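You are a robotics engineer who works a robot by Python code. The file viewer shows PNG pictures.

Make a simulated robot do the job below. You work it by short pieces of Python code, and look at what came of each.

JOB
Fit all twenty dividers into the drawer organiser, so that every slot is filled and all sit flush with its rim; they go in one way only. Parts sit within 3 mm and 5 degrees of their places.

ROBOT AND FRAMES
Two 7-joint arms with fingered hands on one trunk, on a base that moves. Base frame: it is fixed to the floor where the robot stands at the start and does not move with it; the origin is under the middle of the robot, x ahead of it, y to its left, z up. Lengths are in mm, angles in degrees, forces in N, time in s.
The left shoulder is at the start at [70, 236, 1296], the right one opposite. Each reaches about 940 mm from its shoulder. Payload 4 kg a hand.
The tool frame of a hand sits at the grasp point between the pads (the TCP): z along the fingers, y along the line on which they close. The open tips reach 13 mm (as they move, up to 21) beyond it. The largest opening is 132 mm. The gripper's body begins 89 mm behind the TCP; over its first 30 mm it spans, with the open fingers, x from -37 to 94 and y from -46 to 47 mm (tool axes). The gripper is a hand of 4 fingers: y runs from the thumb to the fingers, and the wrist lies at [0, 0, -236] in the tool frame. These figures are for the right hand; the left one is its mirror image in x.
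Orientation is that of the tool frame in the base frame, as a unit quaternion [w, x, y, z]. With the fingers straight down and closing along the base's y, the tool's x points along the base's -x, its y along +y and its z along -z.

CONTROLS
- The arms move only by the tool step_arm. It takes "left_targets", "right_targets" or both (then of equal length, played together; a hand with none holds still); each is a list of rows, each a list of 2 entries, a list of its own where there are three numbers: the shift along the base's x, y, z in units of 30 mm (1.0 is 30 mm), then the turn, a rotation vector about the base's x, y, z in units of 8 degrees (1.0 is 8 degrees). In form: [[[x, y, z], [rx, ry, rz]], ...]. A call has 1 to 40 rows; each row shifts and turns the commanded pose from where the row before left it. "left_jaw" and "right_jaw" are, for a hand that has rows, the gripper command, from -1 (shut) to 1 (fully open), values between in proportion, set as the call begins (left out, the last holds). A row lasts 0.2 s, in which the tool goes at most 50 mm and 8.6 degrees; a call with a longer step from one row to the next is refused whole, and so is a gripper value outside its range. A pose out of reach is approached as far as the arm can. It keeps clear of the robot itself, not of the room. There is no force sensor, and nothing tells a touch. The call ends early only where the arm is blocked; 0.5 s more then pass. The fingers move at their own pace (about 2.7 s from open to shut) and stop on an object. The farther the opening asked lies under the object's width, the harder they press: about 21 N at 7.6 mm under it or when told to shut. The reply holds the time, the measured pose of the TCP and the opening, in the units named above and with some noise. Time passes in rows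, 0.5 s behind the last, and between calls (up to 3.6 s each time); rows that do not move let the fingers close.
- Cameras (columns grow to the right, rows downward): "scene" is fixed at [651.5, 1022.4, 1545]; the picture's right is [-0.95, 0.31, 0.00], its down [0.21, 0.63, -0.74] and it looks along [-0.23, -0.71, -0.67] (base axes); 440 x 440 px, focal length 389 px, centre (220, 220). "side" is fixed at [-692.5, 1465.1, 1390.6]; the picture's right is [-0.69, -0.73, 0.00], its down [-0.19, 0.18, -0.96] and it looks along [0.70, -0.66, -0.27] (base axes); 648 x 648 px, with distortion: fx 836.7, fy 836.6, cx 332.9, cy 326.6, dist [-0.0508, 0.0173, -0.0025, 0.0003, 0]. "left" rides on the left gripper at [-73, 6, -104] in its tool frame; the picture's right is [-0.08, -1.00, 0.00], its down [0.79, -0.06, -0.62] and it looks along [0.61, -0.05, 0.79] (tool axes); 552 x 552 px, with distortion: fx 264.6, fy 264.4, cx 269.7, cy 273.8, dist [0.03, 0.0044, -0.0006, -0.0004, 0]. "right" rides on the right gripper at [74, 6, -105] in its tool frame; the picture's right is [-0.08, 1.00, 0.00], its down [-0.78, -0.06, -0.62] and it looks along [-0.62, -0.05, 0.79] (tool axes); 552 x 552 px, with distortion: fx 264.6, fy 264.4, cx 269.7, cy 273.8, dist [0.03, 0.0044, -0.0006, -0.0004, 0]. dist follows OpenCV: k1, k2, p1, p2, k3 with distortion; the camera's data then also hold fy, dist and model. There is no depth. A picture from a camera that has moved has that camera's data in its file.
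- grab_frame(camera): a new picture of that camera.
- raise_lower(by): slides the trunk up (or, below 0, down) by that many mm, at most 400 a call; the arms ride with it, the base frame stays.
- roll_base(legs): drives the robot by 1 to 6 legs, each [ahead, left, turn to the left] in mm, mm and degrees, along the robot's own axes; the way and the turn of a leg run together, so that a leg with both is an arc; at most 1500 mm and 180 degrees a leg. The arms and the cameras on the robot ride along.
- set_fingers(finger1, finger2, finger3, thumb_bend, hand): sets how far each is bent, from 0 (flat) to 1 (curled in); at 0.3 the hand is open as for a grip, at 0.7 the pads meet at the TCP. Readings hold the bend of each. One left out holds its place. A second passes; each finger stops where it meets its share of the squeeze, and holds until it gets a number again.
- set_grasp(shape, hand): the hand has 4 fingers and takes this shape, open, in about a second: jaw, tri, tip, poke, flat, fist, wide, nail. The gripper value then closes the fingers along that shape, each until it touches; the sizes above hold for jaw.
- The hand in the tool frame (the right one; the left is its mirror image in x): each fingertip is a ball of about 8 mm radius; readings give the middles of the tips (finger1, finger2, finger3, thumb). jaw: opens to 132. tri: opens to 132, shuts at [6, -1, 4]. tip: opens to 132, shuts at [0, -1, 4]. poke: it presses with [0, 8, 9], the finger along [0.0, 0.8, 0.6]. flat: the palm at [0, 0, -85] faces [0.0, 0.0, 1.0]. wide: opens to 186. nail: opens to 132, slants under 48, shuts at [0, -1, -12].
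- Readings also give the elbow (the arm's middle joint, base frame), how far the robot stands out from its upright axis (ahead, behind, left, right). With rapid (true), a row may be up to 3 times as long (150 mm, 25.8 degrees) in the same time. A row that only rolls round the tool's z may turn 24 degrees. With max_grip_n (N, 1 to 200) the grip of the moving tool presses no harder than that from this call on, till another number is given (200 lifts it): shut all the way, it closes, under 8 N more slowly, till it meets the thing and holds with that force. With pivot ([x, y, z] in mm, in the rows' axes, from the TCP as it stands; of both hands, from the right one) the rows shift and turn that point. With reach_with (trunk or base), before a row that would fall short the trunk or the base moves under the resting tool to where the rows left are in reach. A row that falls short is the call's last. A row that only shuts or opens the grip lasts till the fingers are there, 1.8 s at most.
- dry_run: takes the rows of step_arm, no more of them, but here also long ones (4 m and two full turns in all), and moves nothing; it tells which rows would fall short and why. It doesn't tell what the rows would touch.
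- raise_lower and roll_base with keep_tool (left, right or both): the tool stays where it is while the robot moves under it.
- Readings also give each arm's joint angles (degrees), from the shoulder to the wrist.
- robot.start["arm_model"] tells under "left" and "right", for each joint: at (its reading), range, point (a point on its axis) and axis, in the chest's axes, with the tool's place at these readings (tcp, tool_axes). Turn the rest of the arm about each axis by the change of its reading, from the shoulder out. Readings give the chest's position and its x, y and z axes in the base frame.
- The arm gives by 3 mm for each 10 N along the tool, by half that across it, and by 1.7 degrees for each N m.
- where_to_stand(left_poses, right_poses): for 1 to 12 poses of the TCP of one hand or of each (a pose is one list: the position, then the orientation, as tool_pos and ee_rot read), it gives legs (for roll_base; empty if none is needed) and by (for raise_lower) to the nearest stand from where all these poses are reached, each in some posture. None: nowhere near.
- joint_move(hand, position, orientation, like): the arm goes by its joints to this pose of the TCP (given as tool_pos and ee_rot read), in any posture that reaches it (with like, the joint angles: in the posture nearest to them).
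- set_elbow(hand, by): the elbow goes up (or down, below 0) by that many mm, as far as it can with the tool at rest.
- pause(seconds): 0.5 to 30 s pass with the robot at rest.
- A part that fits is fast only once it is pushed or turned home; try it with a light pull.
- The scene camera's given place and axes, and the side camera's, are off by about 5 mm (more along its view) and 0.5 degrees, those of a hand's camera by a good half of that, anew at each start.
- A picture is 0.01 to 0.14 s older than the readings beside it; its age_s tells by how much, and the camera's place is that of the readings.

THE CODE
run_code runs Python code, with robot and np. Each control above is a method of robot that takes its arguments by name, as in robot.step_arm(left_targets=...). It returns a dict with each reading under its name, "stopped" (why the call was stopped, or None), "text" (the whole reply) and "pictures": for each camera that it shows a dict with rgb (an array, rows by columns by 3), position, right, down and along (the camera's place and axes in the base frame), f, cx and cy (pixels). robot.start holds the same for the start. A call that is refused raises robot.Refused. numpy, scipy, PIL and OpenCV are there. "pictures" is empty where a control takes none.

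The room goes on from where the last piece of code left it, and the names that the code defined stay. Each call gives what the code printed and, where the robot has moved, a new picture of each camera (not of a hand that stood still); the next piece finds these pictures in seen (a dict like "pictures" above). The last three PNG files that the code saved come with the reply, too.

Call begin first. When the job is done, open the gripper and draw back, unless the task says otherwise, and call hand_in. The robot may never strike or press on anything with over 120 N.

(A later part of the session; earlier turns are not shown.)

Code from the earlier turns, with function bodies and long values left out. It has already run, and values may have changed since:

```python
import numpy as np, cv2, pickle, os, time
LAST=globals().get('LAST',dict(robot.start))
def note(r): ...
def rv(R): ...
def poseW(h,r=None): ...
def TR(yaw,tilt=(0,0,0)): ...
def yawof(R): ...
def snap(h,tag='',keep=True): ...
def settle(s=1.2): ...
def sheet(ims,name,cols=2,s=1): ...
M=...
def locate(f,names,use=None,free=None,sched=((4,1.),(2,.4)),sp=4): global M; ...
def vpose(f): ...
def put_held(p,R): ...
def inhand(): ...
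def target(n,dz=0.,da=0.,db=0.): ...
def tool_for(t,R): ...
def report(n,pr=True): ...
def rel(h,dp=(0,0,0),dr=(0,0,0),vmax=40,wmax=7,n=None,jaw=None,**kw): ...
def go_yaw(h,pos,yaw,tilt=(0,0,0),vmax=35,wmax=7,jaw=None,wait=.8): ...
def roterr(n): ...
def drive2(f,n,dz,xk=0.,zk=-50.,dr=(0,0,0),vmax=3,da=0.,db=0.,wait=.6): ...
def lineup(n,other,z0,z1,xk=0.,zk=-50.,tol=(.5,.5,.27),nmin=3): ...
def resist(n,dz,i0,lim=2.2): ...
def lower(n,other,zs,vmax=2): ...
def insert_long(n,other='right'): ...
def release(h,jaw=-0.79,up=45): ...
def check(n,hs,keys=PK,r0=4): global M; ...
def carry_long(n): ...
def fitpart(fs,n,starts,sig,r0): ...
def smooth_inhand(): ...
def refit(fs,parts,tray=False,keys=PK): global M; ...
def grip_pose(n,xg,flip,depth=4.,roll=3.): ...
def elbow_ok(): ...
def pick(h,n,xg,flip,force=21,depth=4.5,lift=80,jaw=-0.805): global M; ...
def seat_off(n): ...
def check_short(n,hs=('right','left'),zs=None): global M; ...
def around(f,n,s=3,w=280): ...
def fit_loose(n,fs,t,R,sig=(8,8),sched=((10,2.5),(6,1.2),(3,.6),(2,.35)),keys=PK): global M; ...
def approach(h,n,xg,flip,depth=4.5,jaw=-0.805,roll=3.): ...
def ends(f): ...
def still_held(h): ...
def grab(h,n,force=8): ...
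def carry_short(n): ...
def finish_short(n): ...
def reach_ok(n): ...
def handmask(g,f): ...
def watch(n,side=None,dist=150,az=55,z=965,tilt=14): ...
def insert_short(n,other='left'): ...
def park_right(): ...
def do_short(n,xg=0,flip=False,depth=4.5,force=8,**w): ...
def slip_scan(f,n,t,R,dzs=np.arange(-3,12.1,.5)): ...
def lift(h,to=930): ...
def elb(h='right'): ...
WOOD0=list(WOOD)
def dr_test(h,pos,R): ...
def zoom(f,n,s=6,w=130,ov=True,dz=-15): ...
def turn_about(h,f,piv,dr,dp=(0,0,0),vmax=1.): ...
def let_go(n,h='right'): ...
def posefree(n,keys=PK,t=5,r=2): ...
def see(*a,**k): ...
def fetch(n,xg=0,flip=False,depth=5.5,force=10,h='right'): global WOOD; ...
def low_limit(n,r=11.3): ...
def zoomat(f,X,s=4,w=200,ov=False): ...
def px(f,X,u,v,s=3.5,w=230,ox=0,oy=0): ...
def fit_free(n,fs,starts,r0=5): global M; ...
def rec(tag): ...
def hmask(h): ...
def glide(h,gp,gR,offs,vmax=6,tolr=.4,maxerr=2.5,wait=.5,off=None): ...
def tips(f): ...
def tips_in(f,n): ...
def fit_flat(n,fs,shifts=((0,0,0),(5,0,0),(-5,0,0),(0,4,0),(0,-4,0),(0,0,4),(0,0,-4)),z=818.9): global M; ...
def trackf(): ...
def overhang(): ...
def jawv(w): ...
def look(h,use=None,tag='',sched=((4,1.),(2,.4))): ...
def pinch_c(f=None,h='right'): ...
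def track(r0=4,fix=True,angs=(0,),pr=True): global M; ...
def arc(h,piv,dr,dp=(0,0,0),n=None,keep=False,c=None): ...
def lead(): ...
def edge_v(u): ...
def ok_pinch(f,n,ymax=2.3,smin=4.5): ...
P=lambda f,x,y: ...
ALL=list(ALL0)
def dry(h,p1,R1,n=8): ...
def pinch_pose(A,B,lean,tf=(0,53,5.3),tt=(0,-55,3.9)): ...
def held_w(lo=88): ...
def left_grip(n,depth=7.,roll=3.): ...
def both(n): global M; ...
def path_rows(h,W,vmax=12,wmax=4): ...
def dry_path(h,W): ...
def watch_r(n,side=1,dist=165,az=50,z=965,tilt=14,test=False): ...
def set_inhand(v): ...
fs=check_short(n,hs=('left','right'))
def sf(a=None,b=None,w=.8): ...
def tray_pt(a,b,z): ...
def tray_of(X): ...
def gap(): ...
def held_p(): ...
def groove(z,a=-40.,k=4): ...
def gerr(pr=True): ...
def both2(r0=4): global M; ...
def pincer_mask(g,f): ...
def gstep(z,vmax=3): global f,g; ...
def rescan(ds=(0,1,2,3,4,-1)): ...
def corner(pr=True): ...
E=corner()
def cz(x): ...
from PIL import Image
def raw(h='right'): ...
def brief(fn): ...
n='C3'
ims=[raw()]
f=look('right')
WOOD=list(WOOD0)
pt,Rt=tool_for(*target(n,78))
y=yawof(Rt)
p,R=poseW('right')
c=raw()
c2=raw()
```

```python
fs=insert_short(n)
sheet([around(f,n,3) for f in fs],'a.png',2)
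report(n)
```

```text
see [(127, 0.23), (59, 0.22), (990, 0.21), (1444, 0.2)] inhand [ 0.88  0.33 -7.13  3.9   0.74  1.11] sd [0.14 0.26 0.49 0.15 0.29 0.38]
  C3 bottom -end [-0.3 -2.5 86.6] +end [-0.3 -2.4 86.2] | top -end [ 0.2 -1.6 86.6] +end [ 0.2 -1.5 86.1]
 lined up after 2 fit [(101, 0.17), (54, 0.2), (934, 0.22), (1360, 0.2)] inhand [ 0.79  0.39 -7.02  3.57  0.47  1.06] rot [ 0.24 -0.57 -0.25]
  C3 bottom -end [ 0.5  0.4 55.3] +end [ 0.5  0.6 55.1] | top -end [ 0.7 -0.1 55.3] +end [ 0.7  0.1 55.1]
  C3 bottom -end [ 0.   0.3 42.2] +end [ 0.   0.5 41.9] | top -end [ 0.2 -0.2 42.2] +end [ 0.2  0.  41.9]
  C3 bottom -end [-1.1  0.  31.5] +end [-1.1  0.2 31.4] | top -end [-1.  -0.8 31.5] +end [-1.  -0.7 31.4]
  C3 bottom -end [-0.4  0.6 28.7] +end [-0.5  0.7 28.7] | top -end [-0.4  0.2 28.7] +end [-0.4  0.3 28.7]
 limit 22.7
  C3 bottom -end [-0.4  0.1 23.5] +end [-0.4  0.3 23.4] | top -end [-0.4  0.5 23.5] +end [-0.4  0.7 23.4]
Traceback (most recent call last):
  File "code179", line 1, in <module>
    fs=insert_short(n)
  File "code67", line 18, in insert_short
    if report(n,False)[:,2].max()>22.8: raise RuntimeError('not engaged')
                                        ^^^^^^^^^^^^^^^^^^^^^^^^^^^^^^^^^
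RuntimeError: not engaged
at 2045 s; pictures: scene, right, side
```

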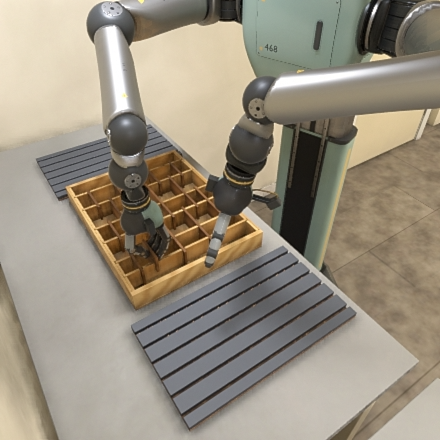

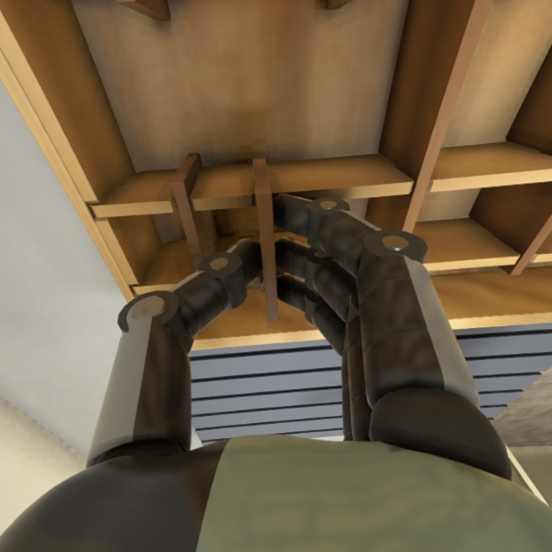

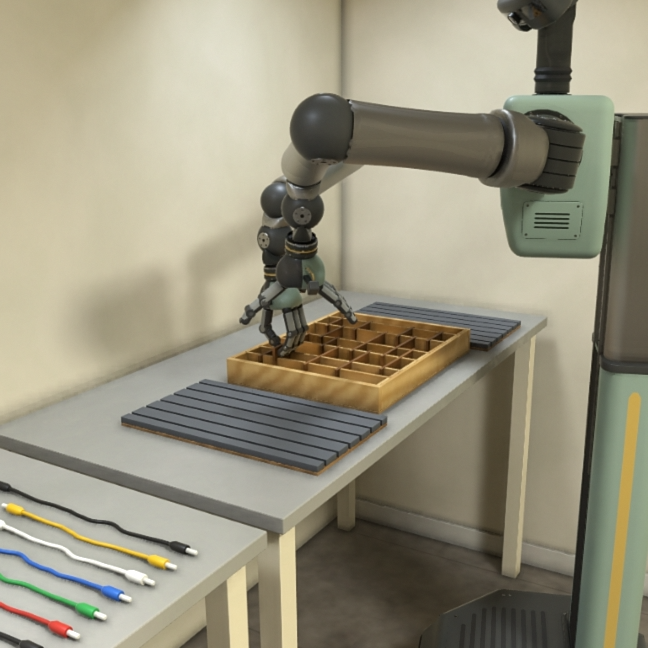

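```python
print(brief(insert_short)[:3000])
rel('right',(0,0,-1.5),vmax=.8); settle(.7)
f=look('right'); put_held(*vpose(f)); report(n)
fl=snap('left','c3'); fl['mask']=hmask('left'); locate(fl,ALL,use=[k for k in WOOD if k!=n])
c3=raw()
sheet([zoom(fl,n,s=8,w=90,ov=False),zoom(fl,n,s=8,w=90),Image.fromarray(c2[130:370,160:400]).resize((720,720),Image.BICUBIC),Image.fromarray(c3[130:370,160:400]).resize((720,720),Image.BICUBIC)],'a.png',2)
```

```text
HELD 'h' <BINARY_SUBSCR > <= h> seat_off n <C > <UNPACK_SEQUENCE > <=_= da, db> lineup n, other 60 55 -37 (0.5, 0.5, 0.33) 2 ('zk', 'tol', 'nmin') <C_KW > <= fs> (42, 31, 29, 28, 27.5, 27.5) <GET_ITER > <FOR_ITER to L3> <= dz> report n False <C > <=_LOAD_FAST E, E> None 2 <BINARY_SLICE > E 2 None <BINARY_SLICE > < +> 2 < /> <= m> dz 30 <COMPARE_OP bool(<)> <POP_JUMP_IF_FALSE to L2> abs E None 2 <BUILD_SLICE > 0 <BUILD_TUPLE > <BINARY_SUBSCR > mean <C > db < -> <C > 0.7 <COMPARE_OP bool(<)> <POP_JUMP_IF_FALSE to L2> np abs m None None <BUILD_SLICE > 1 <BUILD_TUPLE > <BINARY_SUBSCR > da < +> <C > max <C > 0.8 <COMPARE_OP bool(<)> <POP_JUMP_IF_FALSE to L2> <JUMP_FORWARD to L4> roterr n <C > <=_LOAD_FAST e, e> np abs e <C > np array <BUILD_LIST > (0.7, 0.8, 0.45) <LIST_EXTEND > <C > <COMPARE_OP >> < *> 0.7 < *> <= dr> inhand <C > <= i0> drive2 fs 0 <BINARY_SUBSCR > n, dz -32 dr 2 da, db ('zk', 'dr', 'vmax', 'da', 'db') <C_KW > see other True ('quiet',) <C_KW > <= fs> resist n, dz i0 <C > learn fs 0 <BINARY_SUBSCR > False <C > <JUMP_BACKWARD to L1> <END_FOR > low_limit n <C > <= lim> print ' limit' round lim 1 <C > <C > lower n, other lim 17 <COMPARE_OP bool(>)> <POP_JUMP_IF_FALSE to L5> lim <BUILD_LIST > <JUMP_FORWARD to L6> 19 lim <BUILD_LIST > 1.5 ('vmax',) <C_KW > <= fs> report n False <C > None None <BUILD_SLICE > 2 <BUILD_TUPLE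 > <BINARY_SUBSCR > max <C > 22.8 <COMPARE_OP bool(>)> <POP_JUMP_IF_FALSE to L7> RuntimeError 'not engaged' <C > <RAISE_VARARGS > fs <RETURN_VALUE >
  C3 bottom -end [-0.5  0.3 22.9] +end [-0.5  0.5 22.8] | top -end [-0.5  0.7 22.9] +end [-0.5  0.9 22.8]
at 2046 s; pictures: scene, side, a.png
```

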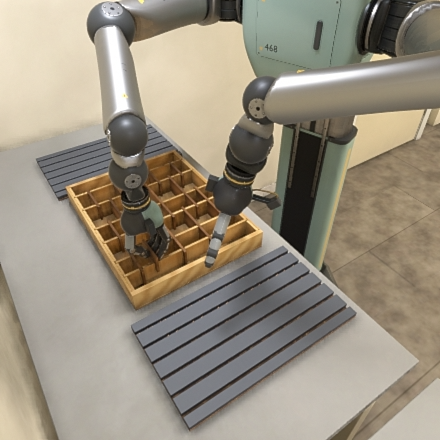

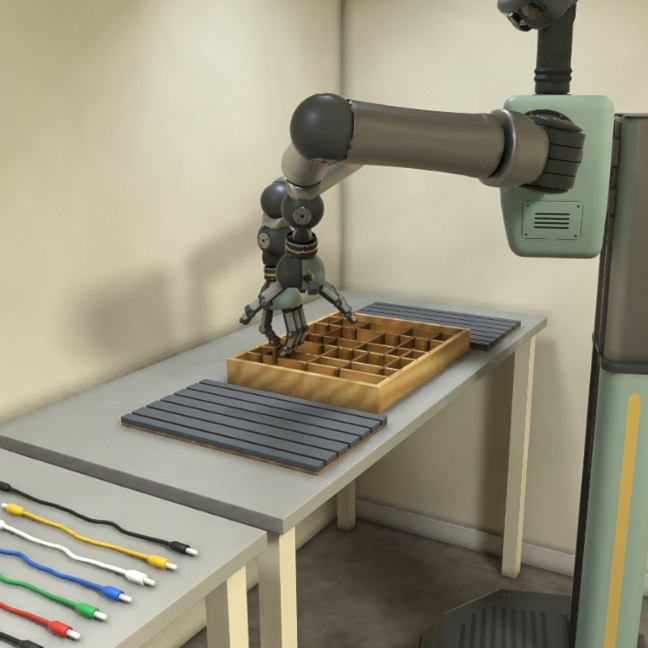

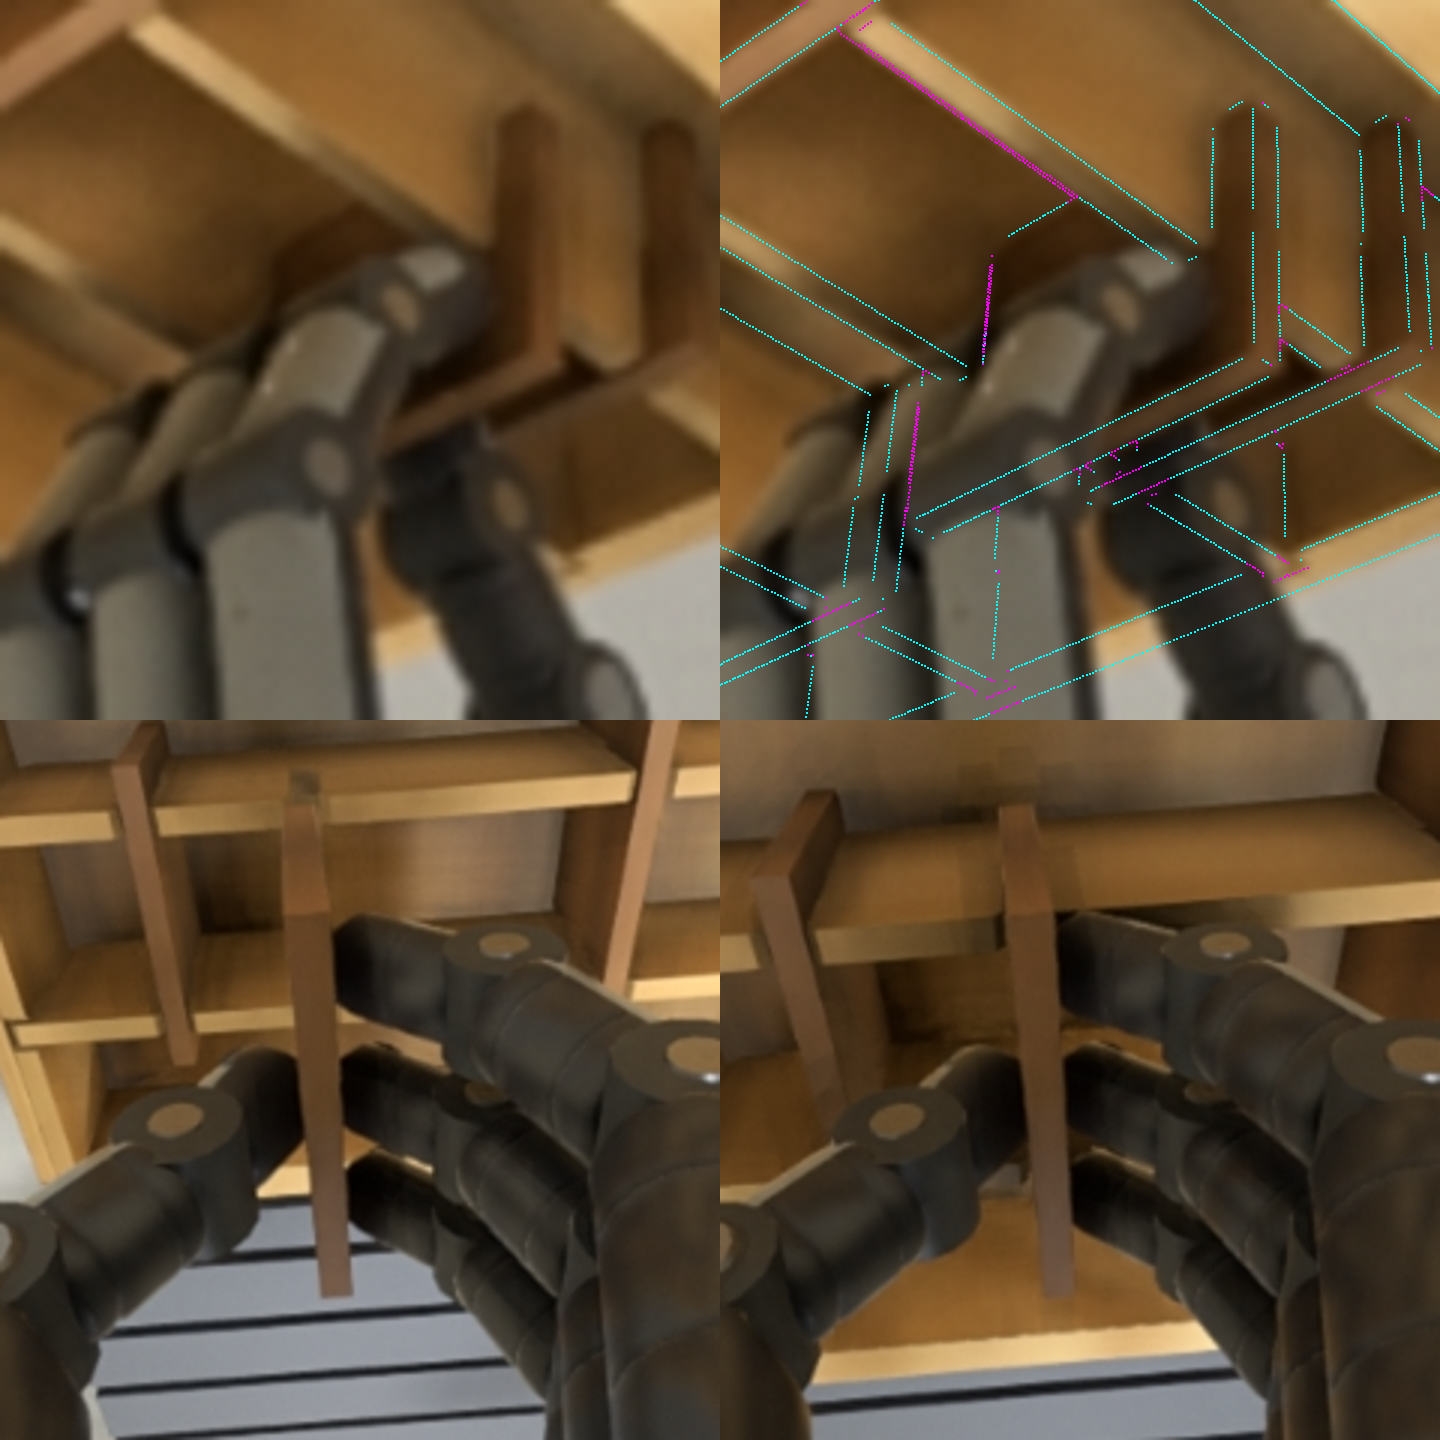

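```python
rel('right',(0,0,-.8),vmax=.8); settle(.7)
f=look('right'); put_held(*vpose(f)); report(n)
let_go(n)
```

```text
C3 bottom -end [-0.5  0.3 22.8] +end [-0.5  0.5 22.8] | top -end [-0.5  0.6 22.8] +end [-0.5  0.8 22.8]
  from 0 -> 0.1 score 42 [(96, 0.15), (62, 0.13)]
  from 11.4 -> 11.0 score 12 [(100, 0.26), (43, 0.48)]
  from 22.8 -> 22.5 score 11 [(113, 0.45), (39, 0.29)]
  C3 bottom -end [-0.3 -0.4  0.2] +end [-0.3 -0.3  0.1] | top -end [-0.2 -0.2  0.2] +end [-0.2 -0.2  0.1]
at 2053 s; pictures: scene, right, side, a.png
```

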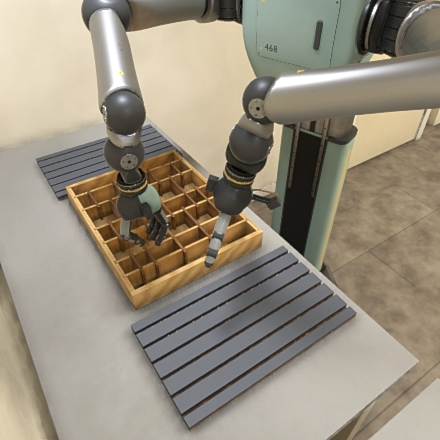

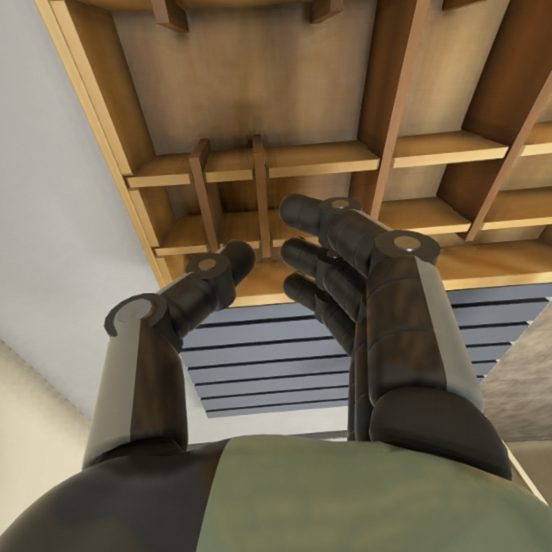

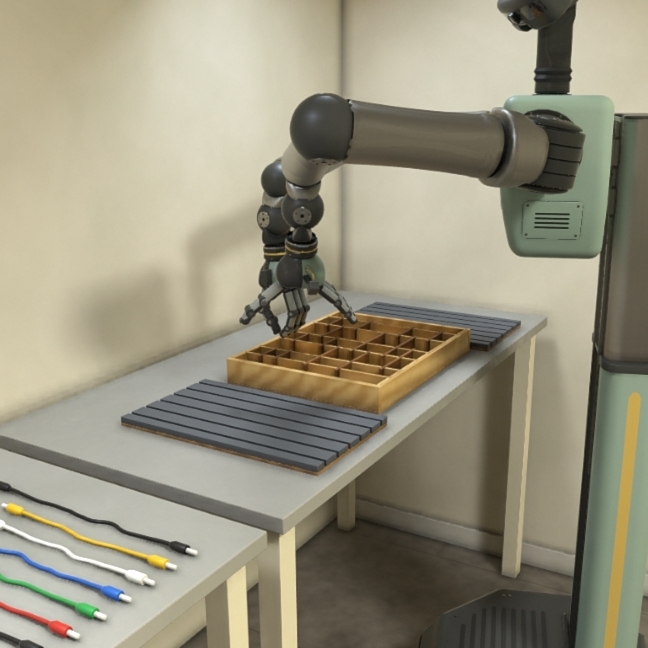

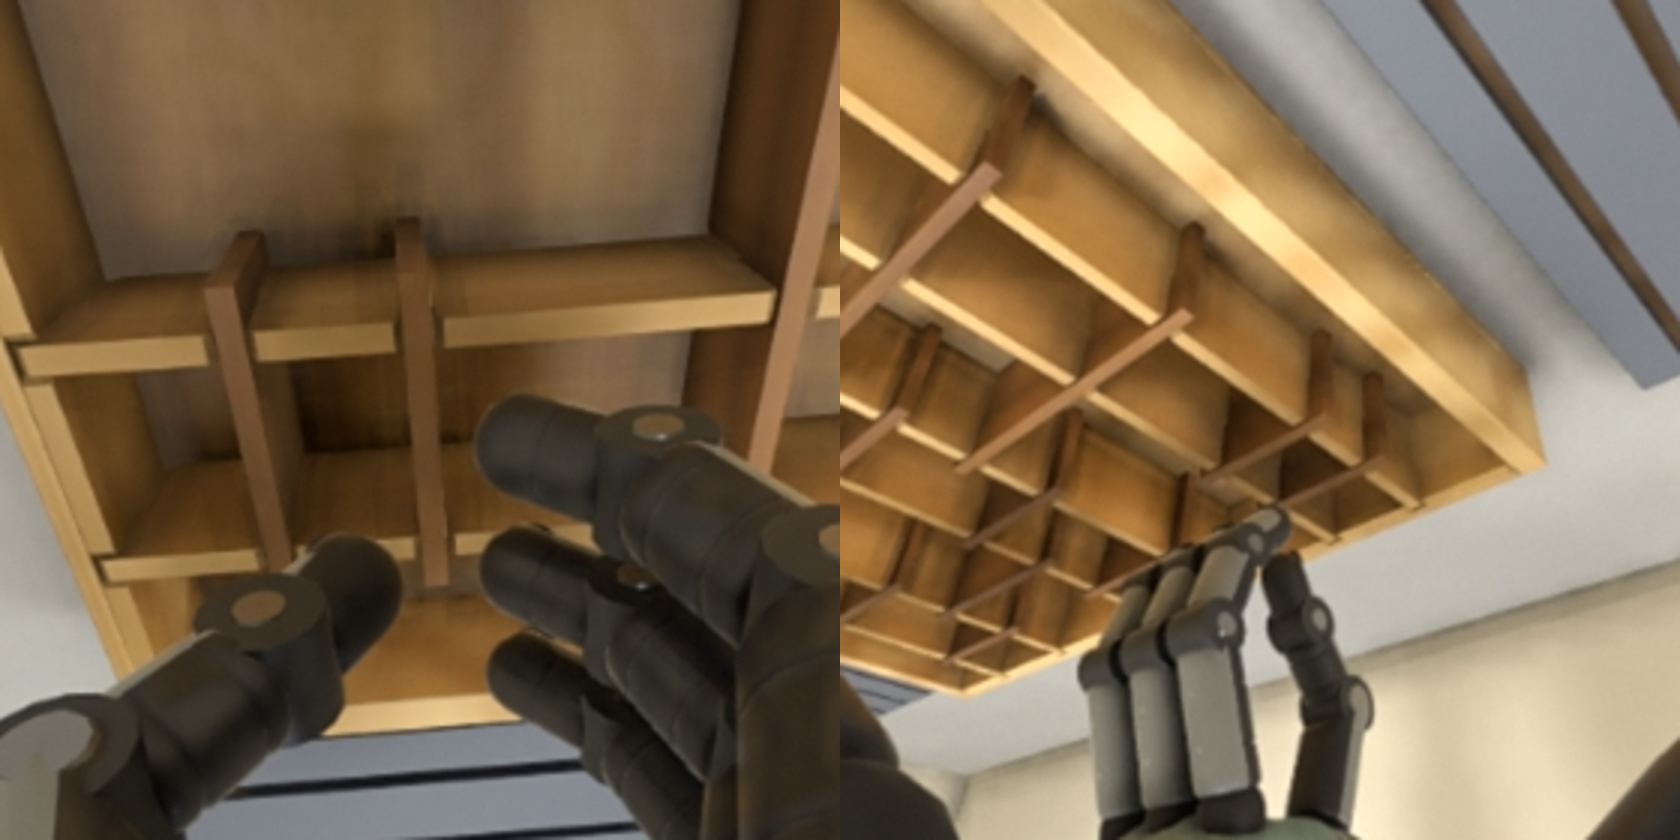

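```python
rel('right',(0,0,45),vmax=15); settle(.5)
rel('right',(-60,-200,0),vmax=25); settle(.5)
note(robot.set_grasp(shape='wide',hand='right')); settle(1.0)
FS=[]
def shot(h):
    f=snap(h,'final'); f['mask']=hmask(h); f['inf']=locate(f,ALL,use=WOOD,sched=((4,1.),(2,.4)))
    print(h,poseW(h)[0],f['inf']['n'],round(f['inf']['med'],2),vpose(f)[0]-poseW(h)[0]); FS.append(f); return f
for pos in ((660,60,950),(540,20,950),(540,-90,950),(660,-70,950),(600,-170,975)):
    go_yaw('right',np.array(pos,float),90,wait=.8); shot('right')
shot('left')
sheet([Image.fromarray(f['rgb']) for f in FS],'a.png',3)
```

```text
right [658.98  61.54 950.1 ] 1709 0.23 [ 0.55 -1.05 -0.54]
right [542.49  18.94 948.9 ] 1973 0.24 [-0.14  0.06  0.71]
right [539.59 -90.02 950.7 ] 2212 0.23 [ 0.55 -0.29  0.36]
right [660.4  -67.63 950.6 ] 2032 0.22 [ 0.62 -1.15  0.34]
right [ 598.71 -171.91  975.3 ] 2015 0.2 [ 0.62  0.29 -0.4 ]
left [573.55 306.81 968.7 ] 1379 0.19 [-0.56  0.43 -1.18]
at 2070 s; pictures: scene, right, side, a.png
```

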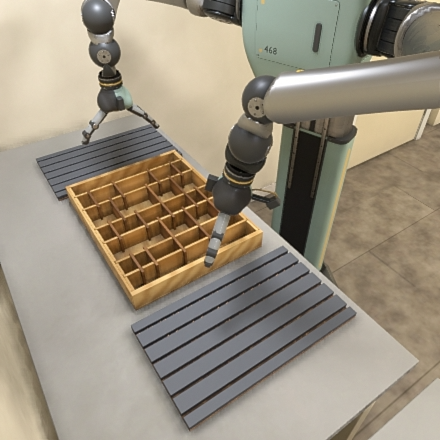

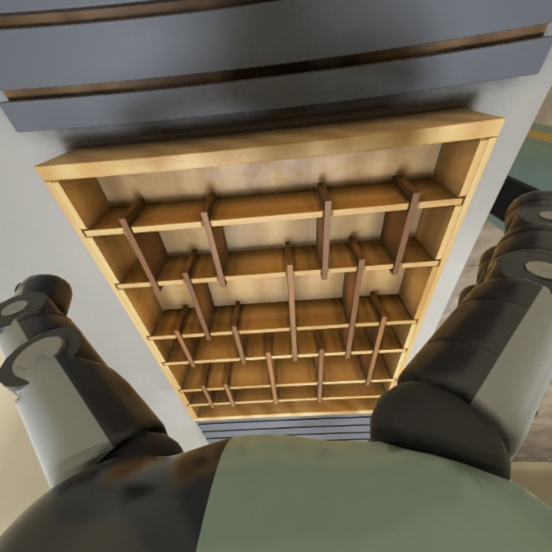

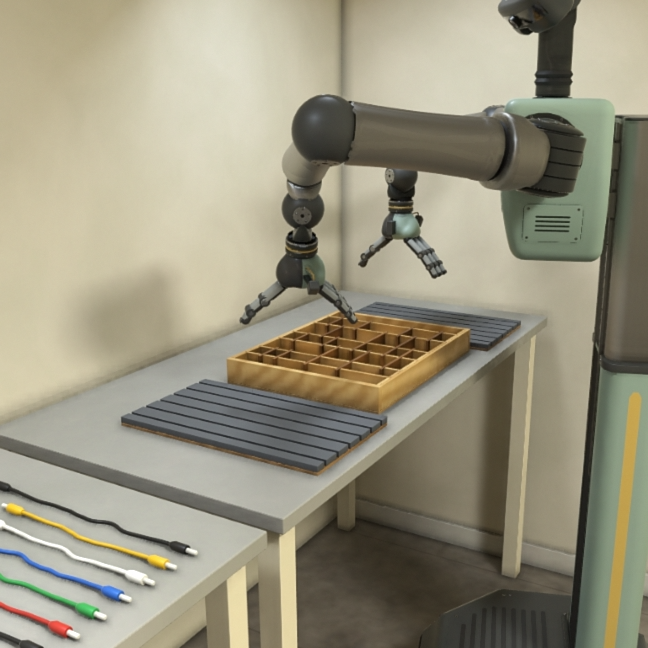

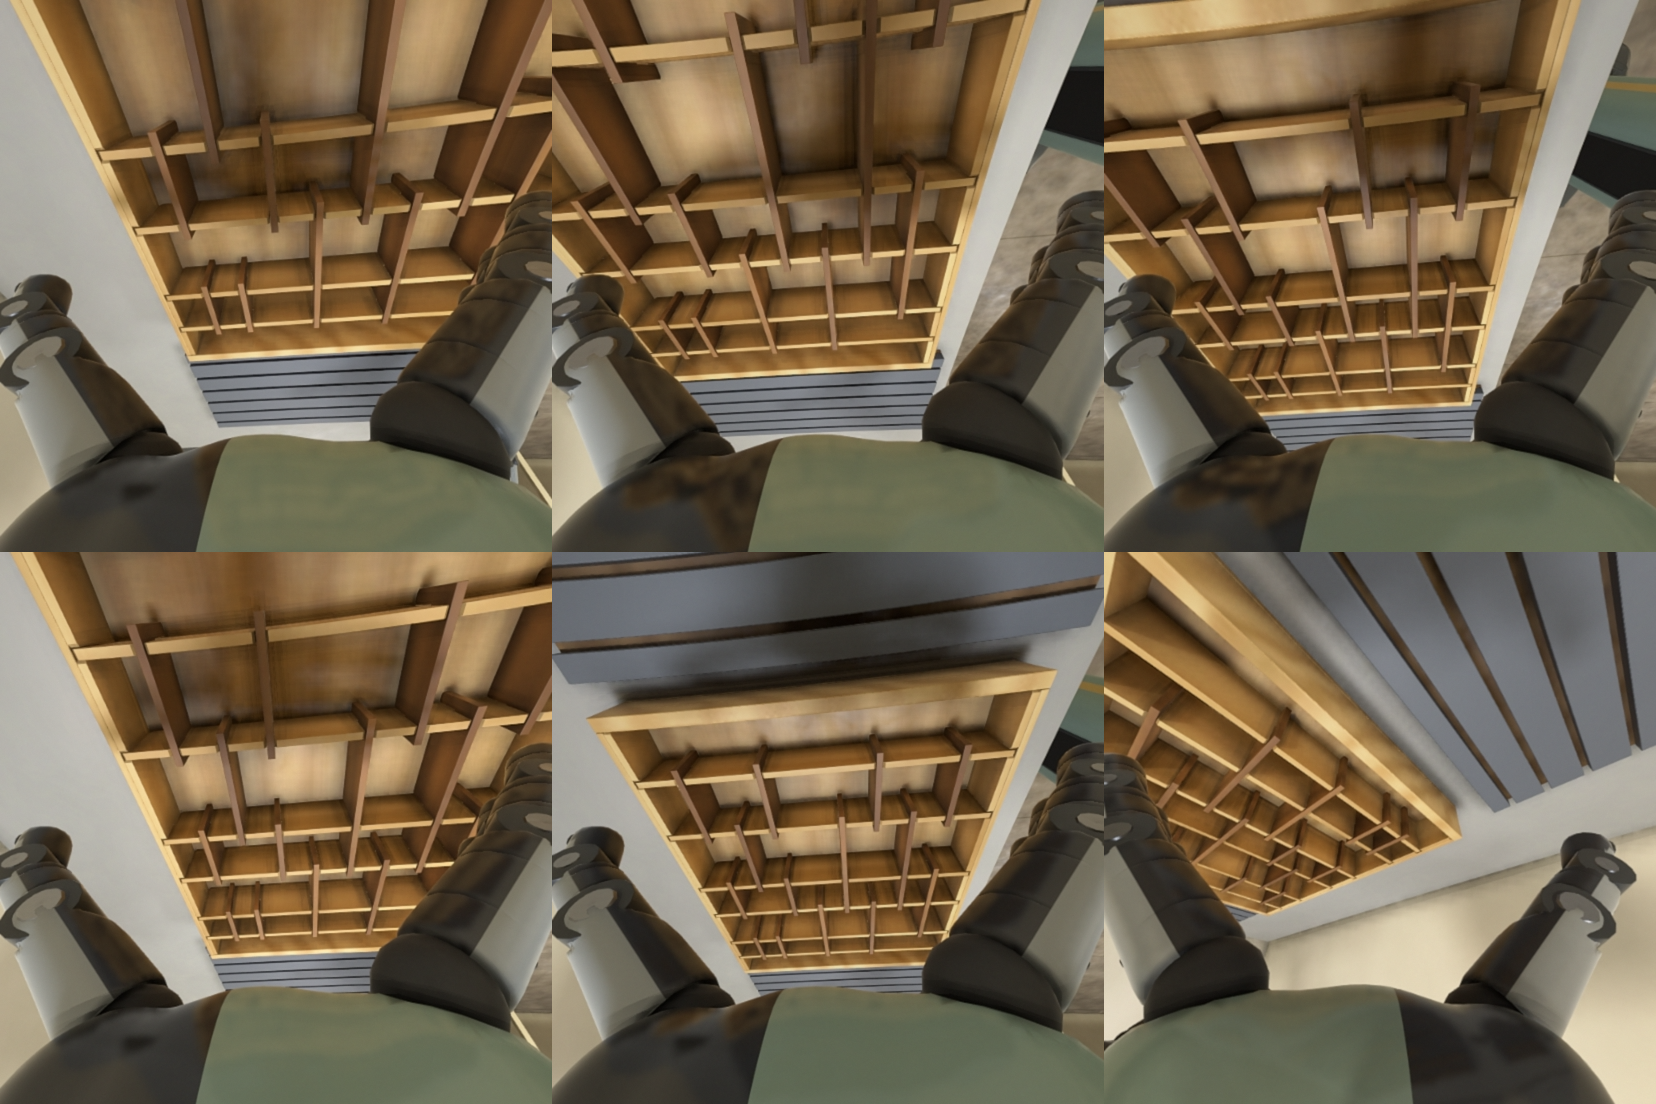

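```python
go_yaw('right',np.array([580,-260,975.]),90,wait=.5)
for pos in ((560,250,965),(650,200,955),(550,130,950)):
    go_yaw('left',np.array(pos,float),90,wait=.8); shot('left')
parts=[k for k in WOOD0 if k!='T']
refit(FS,parts)
E=np.array([report(k,False) for k in parts]); print('worst',np.abs(E).max((0,1)), len(parts))
sheet([Image.fromarray(f['rgb']).resize((828,828),Image.BICUBIC) for f in (FS[4],FS[-3])],'a.png',2)
```

```text
Traceback (most recent call last):
  File "code183", line 1, in <module>
    go_yaw('right',np.array([580,-260,975.]),90,wait=.5)
    ~~~~~~^^^^^^^^^^^^^^^^^^^^^^^^^^^^^^^^^^^^^^^^^^^^^^
RuntimeError: fell short [ 592.45 -203.37  974.7 ] 58.0 0.3
at 2072 s; pictures: scene, right, side
```

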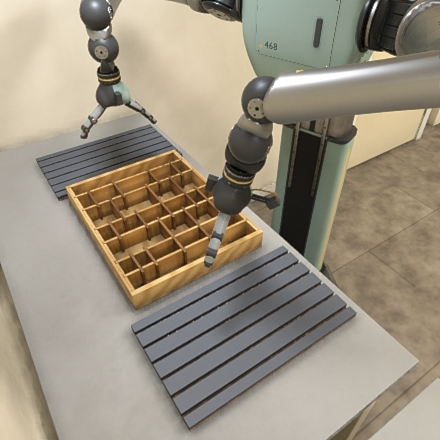

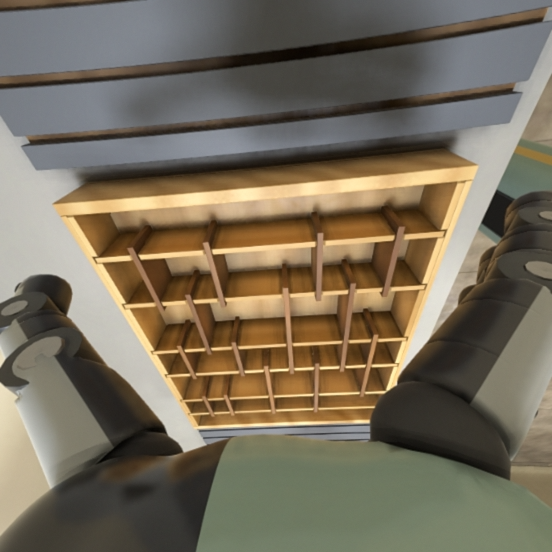

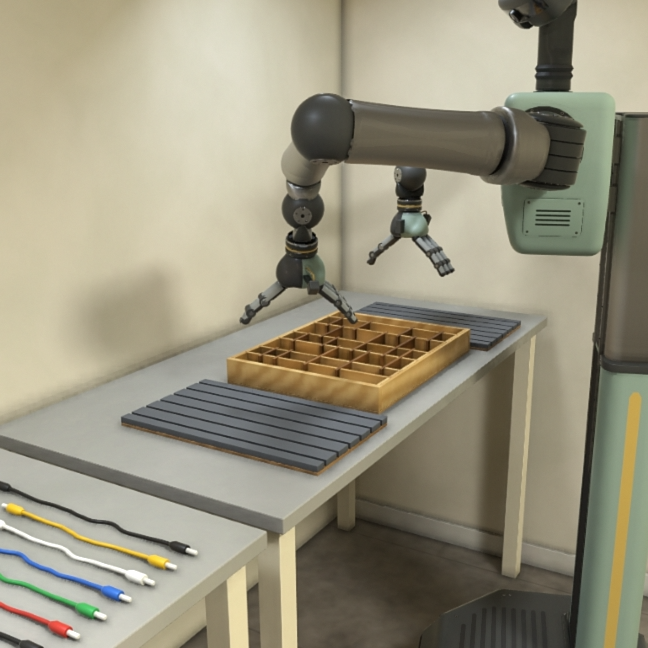

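```python
print({k:v for k,v in LAST.items() if k not in ('pictures','text','arm_model')})
print(LAST.get('text','')[:600])
```

```text
{'stopped': None, 'clock': 2071.9, 'left_tool_pos': [473.9, 445.6, 967.9], 'left_ee_rot': [0.032, 0.958, -0.258, 0.119], 'left_grip_width': 184.6, 'left_shape': 'wide', 'left_bend': [0.02, 0.02, 0.02, 0.0], 'left_fingertips': [[-23.1, 101.6, -12.7], [-0.1, 101.7, -13.2], [23.2, 102.0, -12.0], [0.7, -102.8, -15.6]], 'left_joint angles': [98.8, 32.1, -108.2, 110.1, -60.8, -0.8, 12.3], 'left_elbow': [180.6, 640.4, 1347.8], 'right_tool_pos': [624.9, -43.1, 974.7], 'right_ee_rot': [-0.002, 0.794, -0.608, 0.002], 'right_grip_width': 185.8, 'right_shape': 'wide', 'right_bend': [0.02, 0.02, 0.03, 0.0], 'right_fingertips': [[22.7, 102.0, -12.7], [-0.4, 102.7, -13.4], [-22.9, 101.0, -12.1], [-0.1, -101.9, -15.8]], 'right_joint angles': [126.3, 86.2, -131.7, 128.6, -84.2, -2.1, -28.7], 'right_elbow': [527.1, -306.1, 1319.5], 'trunk travel left (down, up)': [-788.0, 152.0], 'robot x, y, heading': [94.9, 95.7, 34.9], 'stands out': [615.0, 288.0, 467.0, 655.0], 'chest position': [100.4, 100.0, 1308.9], 'chest axes': [[0.8199, 0.5725, -0.003], [-0.5725, 0.8199, 0.0011], [0.0031, 0.0009, 1.0]], "left joints allow a turn about the tool's z of": [200.0, -160.0], "right joints allow a turn about the tool's z of": [200.0, -140.0], 'left hand out of reach, approached as far as the arm can': 'row 4 (row 4: joint 2 at its end (1 is at the shoulder); short by 4.0 mm and 2.0 degrees)', 'right hand out of reach, approached as far as the arm can': 'row 2 (row 2: joint 3, 5 at its end (1 is at the shoulder); short by 29.0 mm and 0.0 degrees)'}
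clock: 2071.9
left_tool_pos: [473.9, 445.6, 967.9]
left_ee_rot: [0.032, 0.958, -0.258, 0.119]
left_grip_width: 184.6
left_shape: wide
left_bend: [0.02, 0.02, 0.02, 0.0]
left_fingertips: [[-23.1, 101.6, -12.7], [-0.1, 101.7, -13.2], [23.2, 102.0, -12.0], [0.7, -102.8, -15.6]]
left_joint angles: [98.8, 32.1, -108.2, 110.1, -60.8, -0.8, 12.3]
left_elbow: [180.6, 640.4, 1347.8]
right_tool_pos: [624.9, -43.1, 974.7]
right_ee_rot: [-0.002, 0.794, -0.608, 0.002]
right_grip_width: 185.8
right_shape: wide
right_bend: [0.02, 0.02, 0.03, 0.0]
right_fingertips: [[22.7, 102.0, -12.7], [-0.4, 102.7, -13.4],
at 2072 s; pictures: none, as the robot has not moved
```

```python
shot('right')
for pos in ((590,250,965),(650,200,955),(560,150,950)):
    try: go_yaw('left',np.array(pos,float),95,wait=.8)
    except RuntimeError as e: print(e); settle(.8)
    shot('left')
parts=[k for k in WOOD0 if k!='T']
refit(FS,parts)
E=np.array([report(k,False) for k in parts]); print('worst',np.abs(E).max((0,1)), len(parts))
sheet([Image.fromarray(f['rgb']).resize((828,828),Image.BICUBIC) for f in (FS[4],FS[-3])],'a.png',2)
```

```text
right [ 592.45 -203.37  974.7 ] 1832 0.18 [0.53 0.71 0.05]
left [590.82 250.31 964.5 ] 2070 0.17 [0.26 0.4  0.04]
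left [650.53 200.77 954.  ] 2110 0.19 [ 0.2  -0.02 -0.5 ]
left [560.51 149.94 948.2 ] 2312 0.21 [-0.23 -0.45  0.08]
refit 26983 0.13
  L1 bottom -end [-0.1  0.   0.2] +end [-0.1  0.2  0.3] | top -end [-0.1  0.1  0.2] +end [-0.1  0.2  0.3]
  L2 bottom -end [0.  0.3 0.3] +end [ 0.  -0.1  0.2] | top -end [0.  0.2 0.3] +end [ 0.  -0.2  0.2]
  L3 bottom -end [-0.1 -0.2  0.1] +end [-0.1 -0.   0.2] | top -end [-0.1  0.   0.1] +end [-0.1  0.2  0.2]
  L4 bottom -end [ 0.   0.5 -0. ] +end [0.  0.2 0. ] | top -end [ 0.   0.5 -0. ] +end [0.  0.2 0. ]
  L5 bottom -end [-0.1  0.3  0.2] +end [-0.1  0.4  0.2] | top -end [-0.1  0.1  0.2] +end [-0.1  0.2  0.2]
  L6 bottom -end [-0.2 -0.2  0.2] +end [-0.2  0.4  0.3] | top -end [-0.2 -0.2  0.2] +end [-0.2  0.3  0.3]
  A1 bottom -end [-0.2  0.3 -0.1] +end [-0.2  0.3  0.2] | top -end [-0.3  0.  -0.1] +end [-0.3  0.1  0.2]
  A2 bottom -end [0.  0.1 0. ] +end [0.  0.1 0.1] | top -end [-0.1 -0.1  0. ] +end [-0.1 -0.   0.1]
  B1 bottom -end [-0.1  0.5  0.2] +end [-0.1  0.1  0.3] | top -end [-0.1  0.3  0.2] +end [-0.1 -0.   0.3]
  B2 bottom -end [0.4 0.6 0.1] +end [0.4 0.2 0. ] | top -end [0.4 0.2 0.1] +end [ 0.4 -0.2  0. ]
  C1 bottom -end [-0.1  0.1  0. ] +end [-0.1 -0.3  0.1] | top -end [-0.1  0.3  0. ] +end [-0.1 -0.1  0.1]
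  C2 bottom -end [-0.1 -0.   0.2] +end [-0.1  0.1  0.3] | top -end [-0.1  0.2  0.2] +end [-0.1  0.4  0.3]
  C3 bottom -end [ 0.1 -0.6  0.3] +end [ 0.1 -0.5  0.3] | top -end [ 0.1 -0.2  0.3] +end [ 0.1 -0.1  0.3]
  D1 bottom -end [-0.2  0.2  0.2] +end [-0.2 -0.1  0.3] | top -end [-0.2  0.4  0.2] +end [-0.2  0.   0.3]
  D2 bottom -end [ 0.3 -0.1 -0. ] +end [ 0.3 -0.2  0.1] | top -end [ 0.3  0.3 -0. ] +end [0.3 0.2 0.1]
  E1 bottom -end [-0.1  0.5  0.1] +end [-0.1  0.3  0.2] | top -end [-0.1  0.3  0.1] +end [-0.1  0.1  0.2]
  E2 bottom -end [ 0.2 -0.5  0.2] +end [0.2 0.  0.3] | top -end [ 0.1 -0.2  0.2] +end [0.1 0.4 0.3]
  E3 bottom -end [ 0.5 -0.1  0.3] +end [0.5 0.1 0.3] | top -end [0.5 0.4 0.2] +end [0.5 0.6 0.3]
  F1 bottom -end [-0.1  0.5  0.4] +end [-0.1  0.4  0.2] | top -end [-0.1  0.4  0.4] +end [-0.1  0.3  0.2]
  F2 bottom -end [-0.1 -0.6  0.2] +end [-0.1 -0.1  0.2] | top -end [-0.1 -0.3  0.2] +end [-0.1  0.3  0.2]
worst [0.54 0.64 0.41] 20
at 2078 s; pictures: scene, left, side, a.png
```

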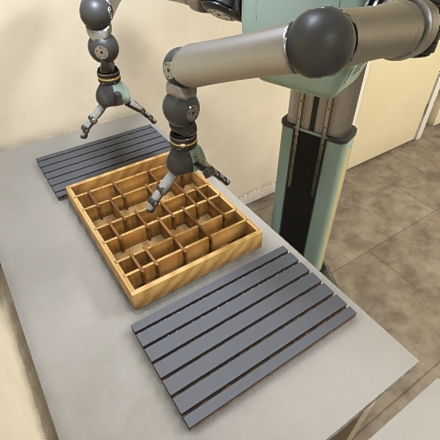

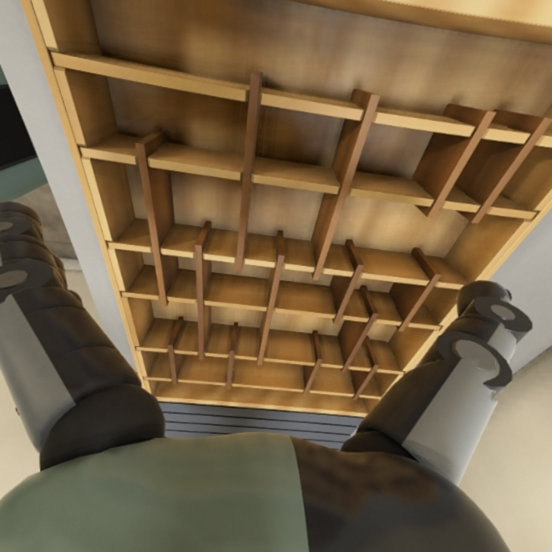

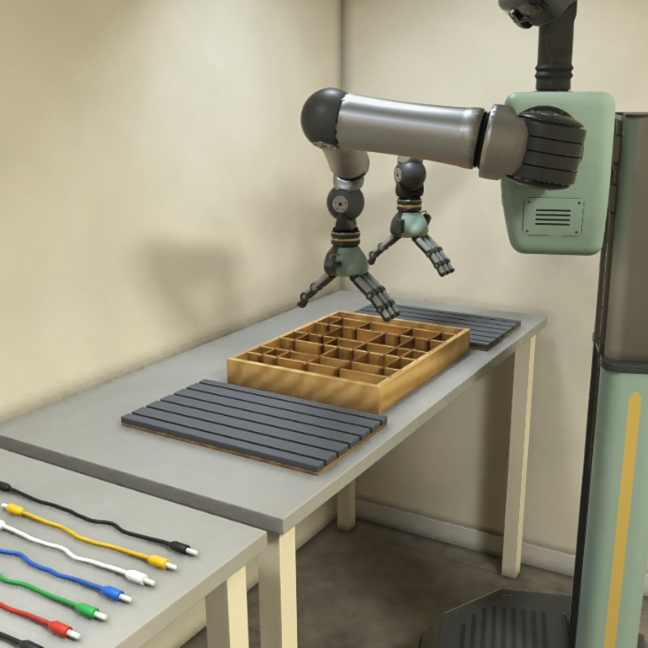

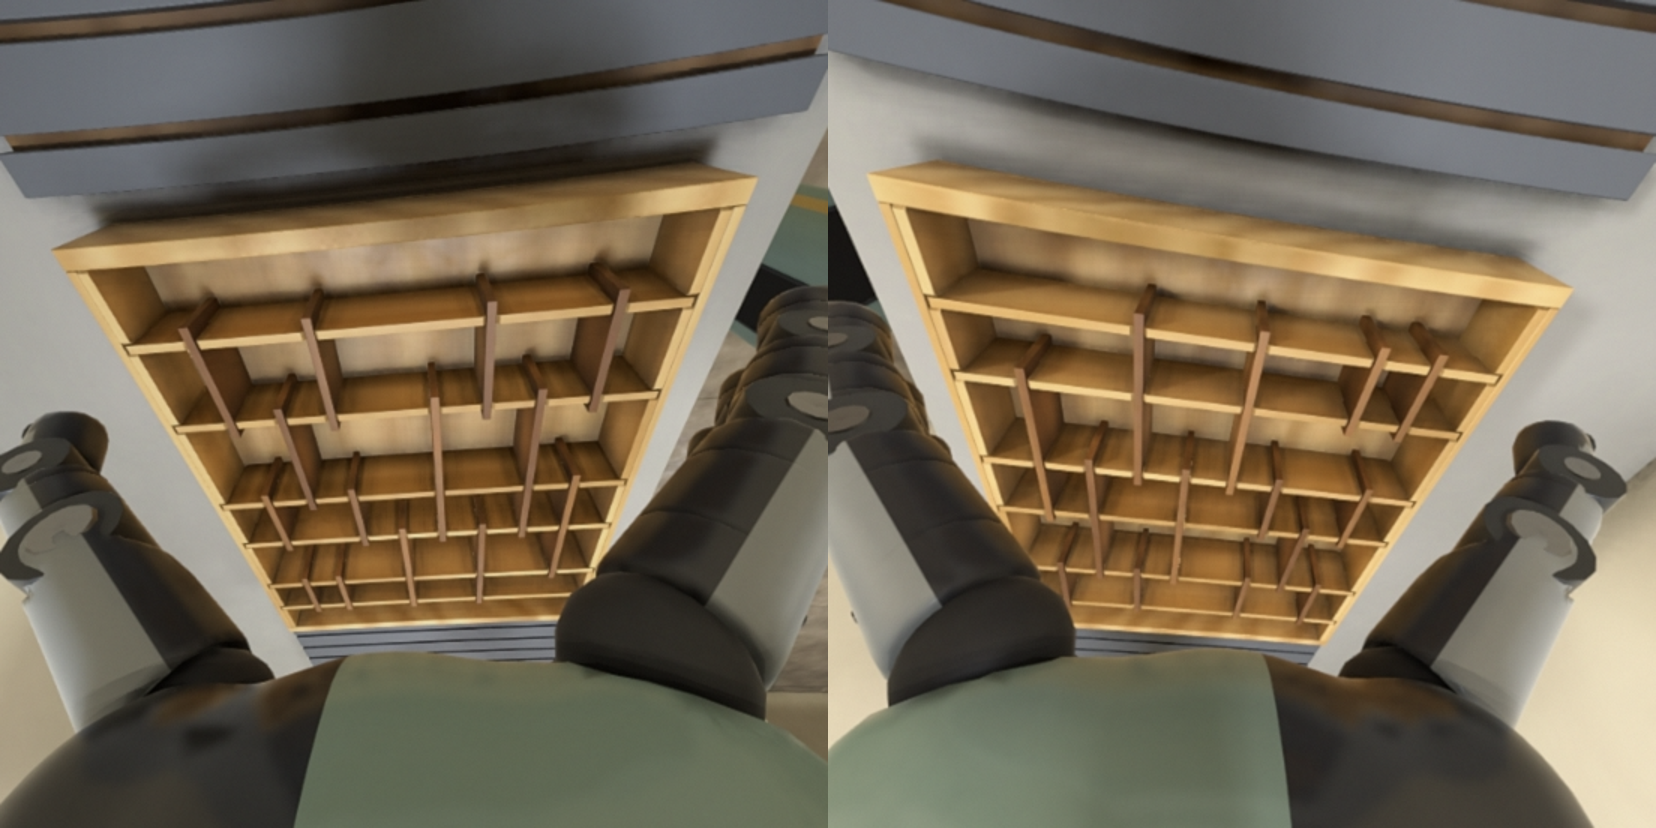

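```python
r=robot.raise_lower(by=120); note(r); print(r['stopped'])
r=robot.roll_base(legs=[[-115,42,0]]); note(r); print(r['stopped'], r['robot x, y, heading'])
settle(2)
print(poseW('left')[0],poseW('right')[0],LAST['left_grip_width'],LAST['right_grip_width'])
s1=robot.grab_frame(camera='scene')['pictures']['scene']['rgb']; s0=robot.start['pictures']['scene']['rgb']
d1=robot.grab_frame(camera='side')['pictures']['side']['rgb']; d0=robot.start['pictures']['side']['rgb']
sheet([Image.fromarray(x).resize((800,800),Image.BICUBIC) for x in (s0,s1,d0,d1)],'a.png',2)
```

```text
None
None [-21.1, 71.4, 34.8]
[ 437.    150.32 1069.3 ] [ 469.61 -202.44 1094.5 ] 184.6 185.8
at 2084 s; pictures: scene, right, left, side, a.png
```

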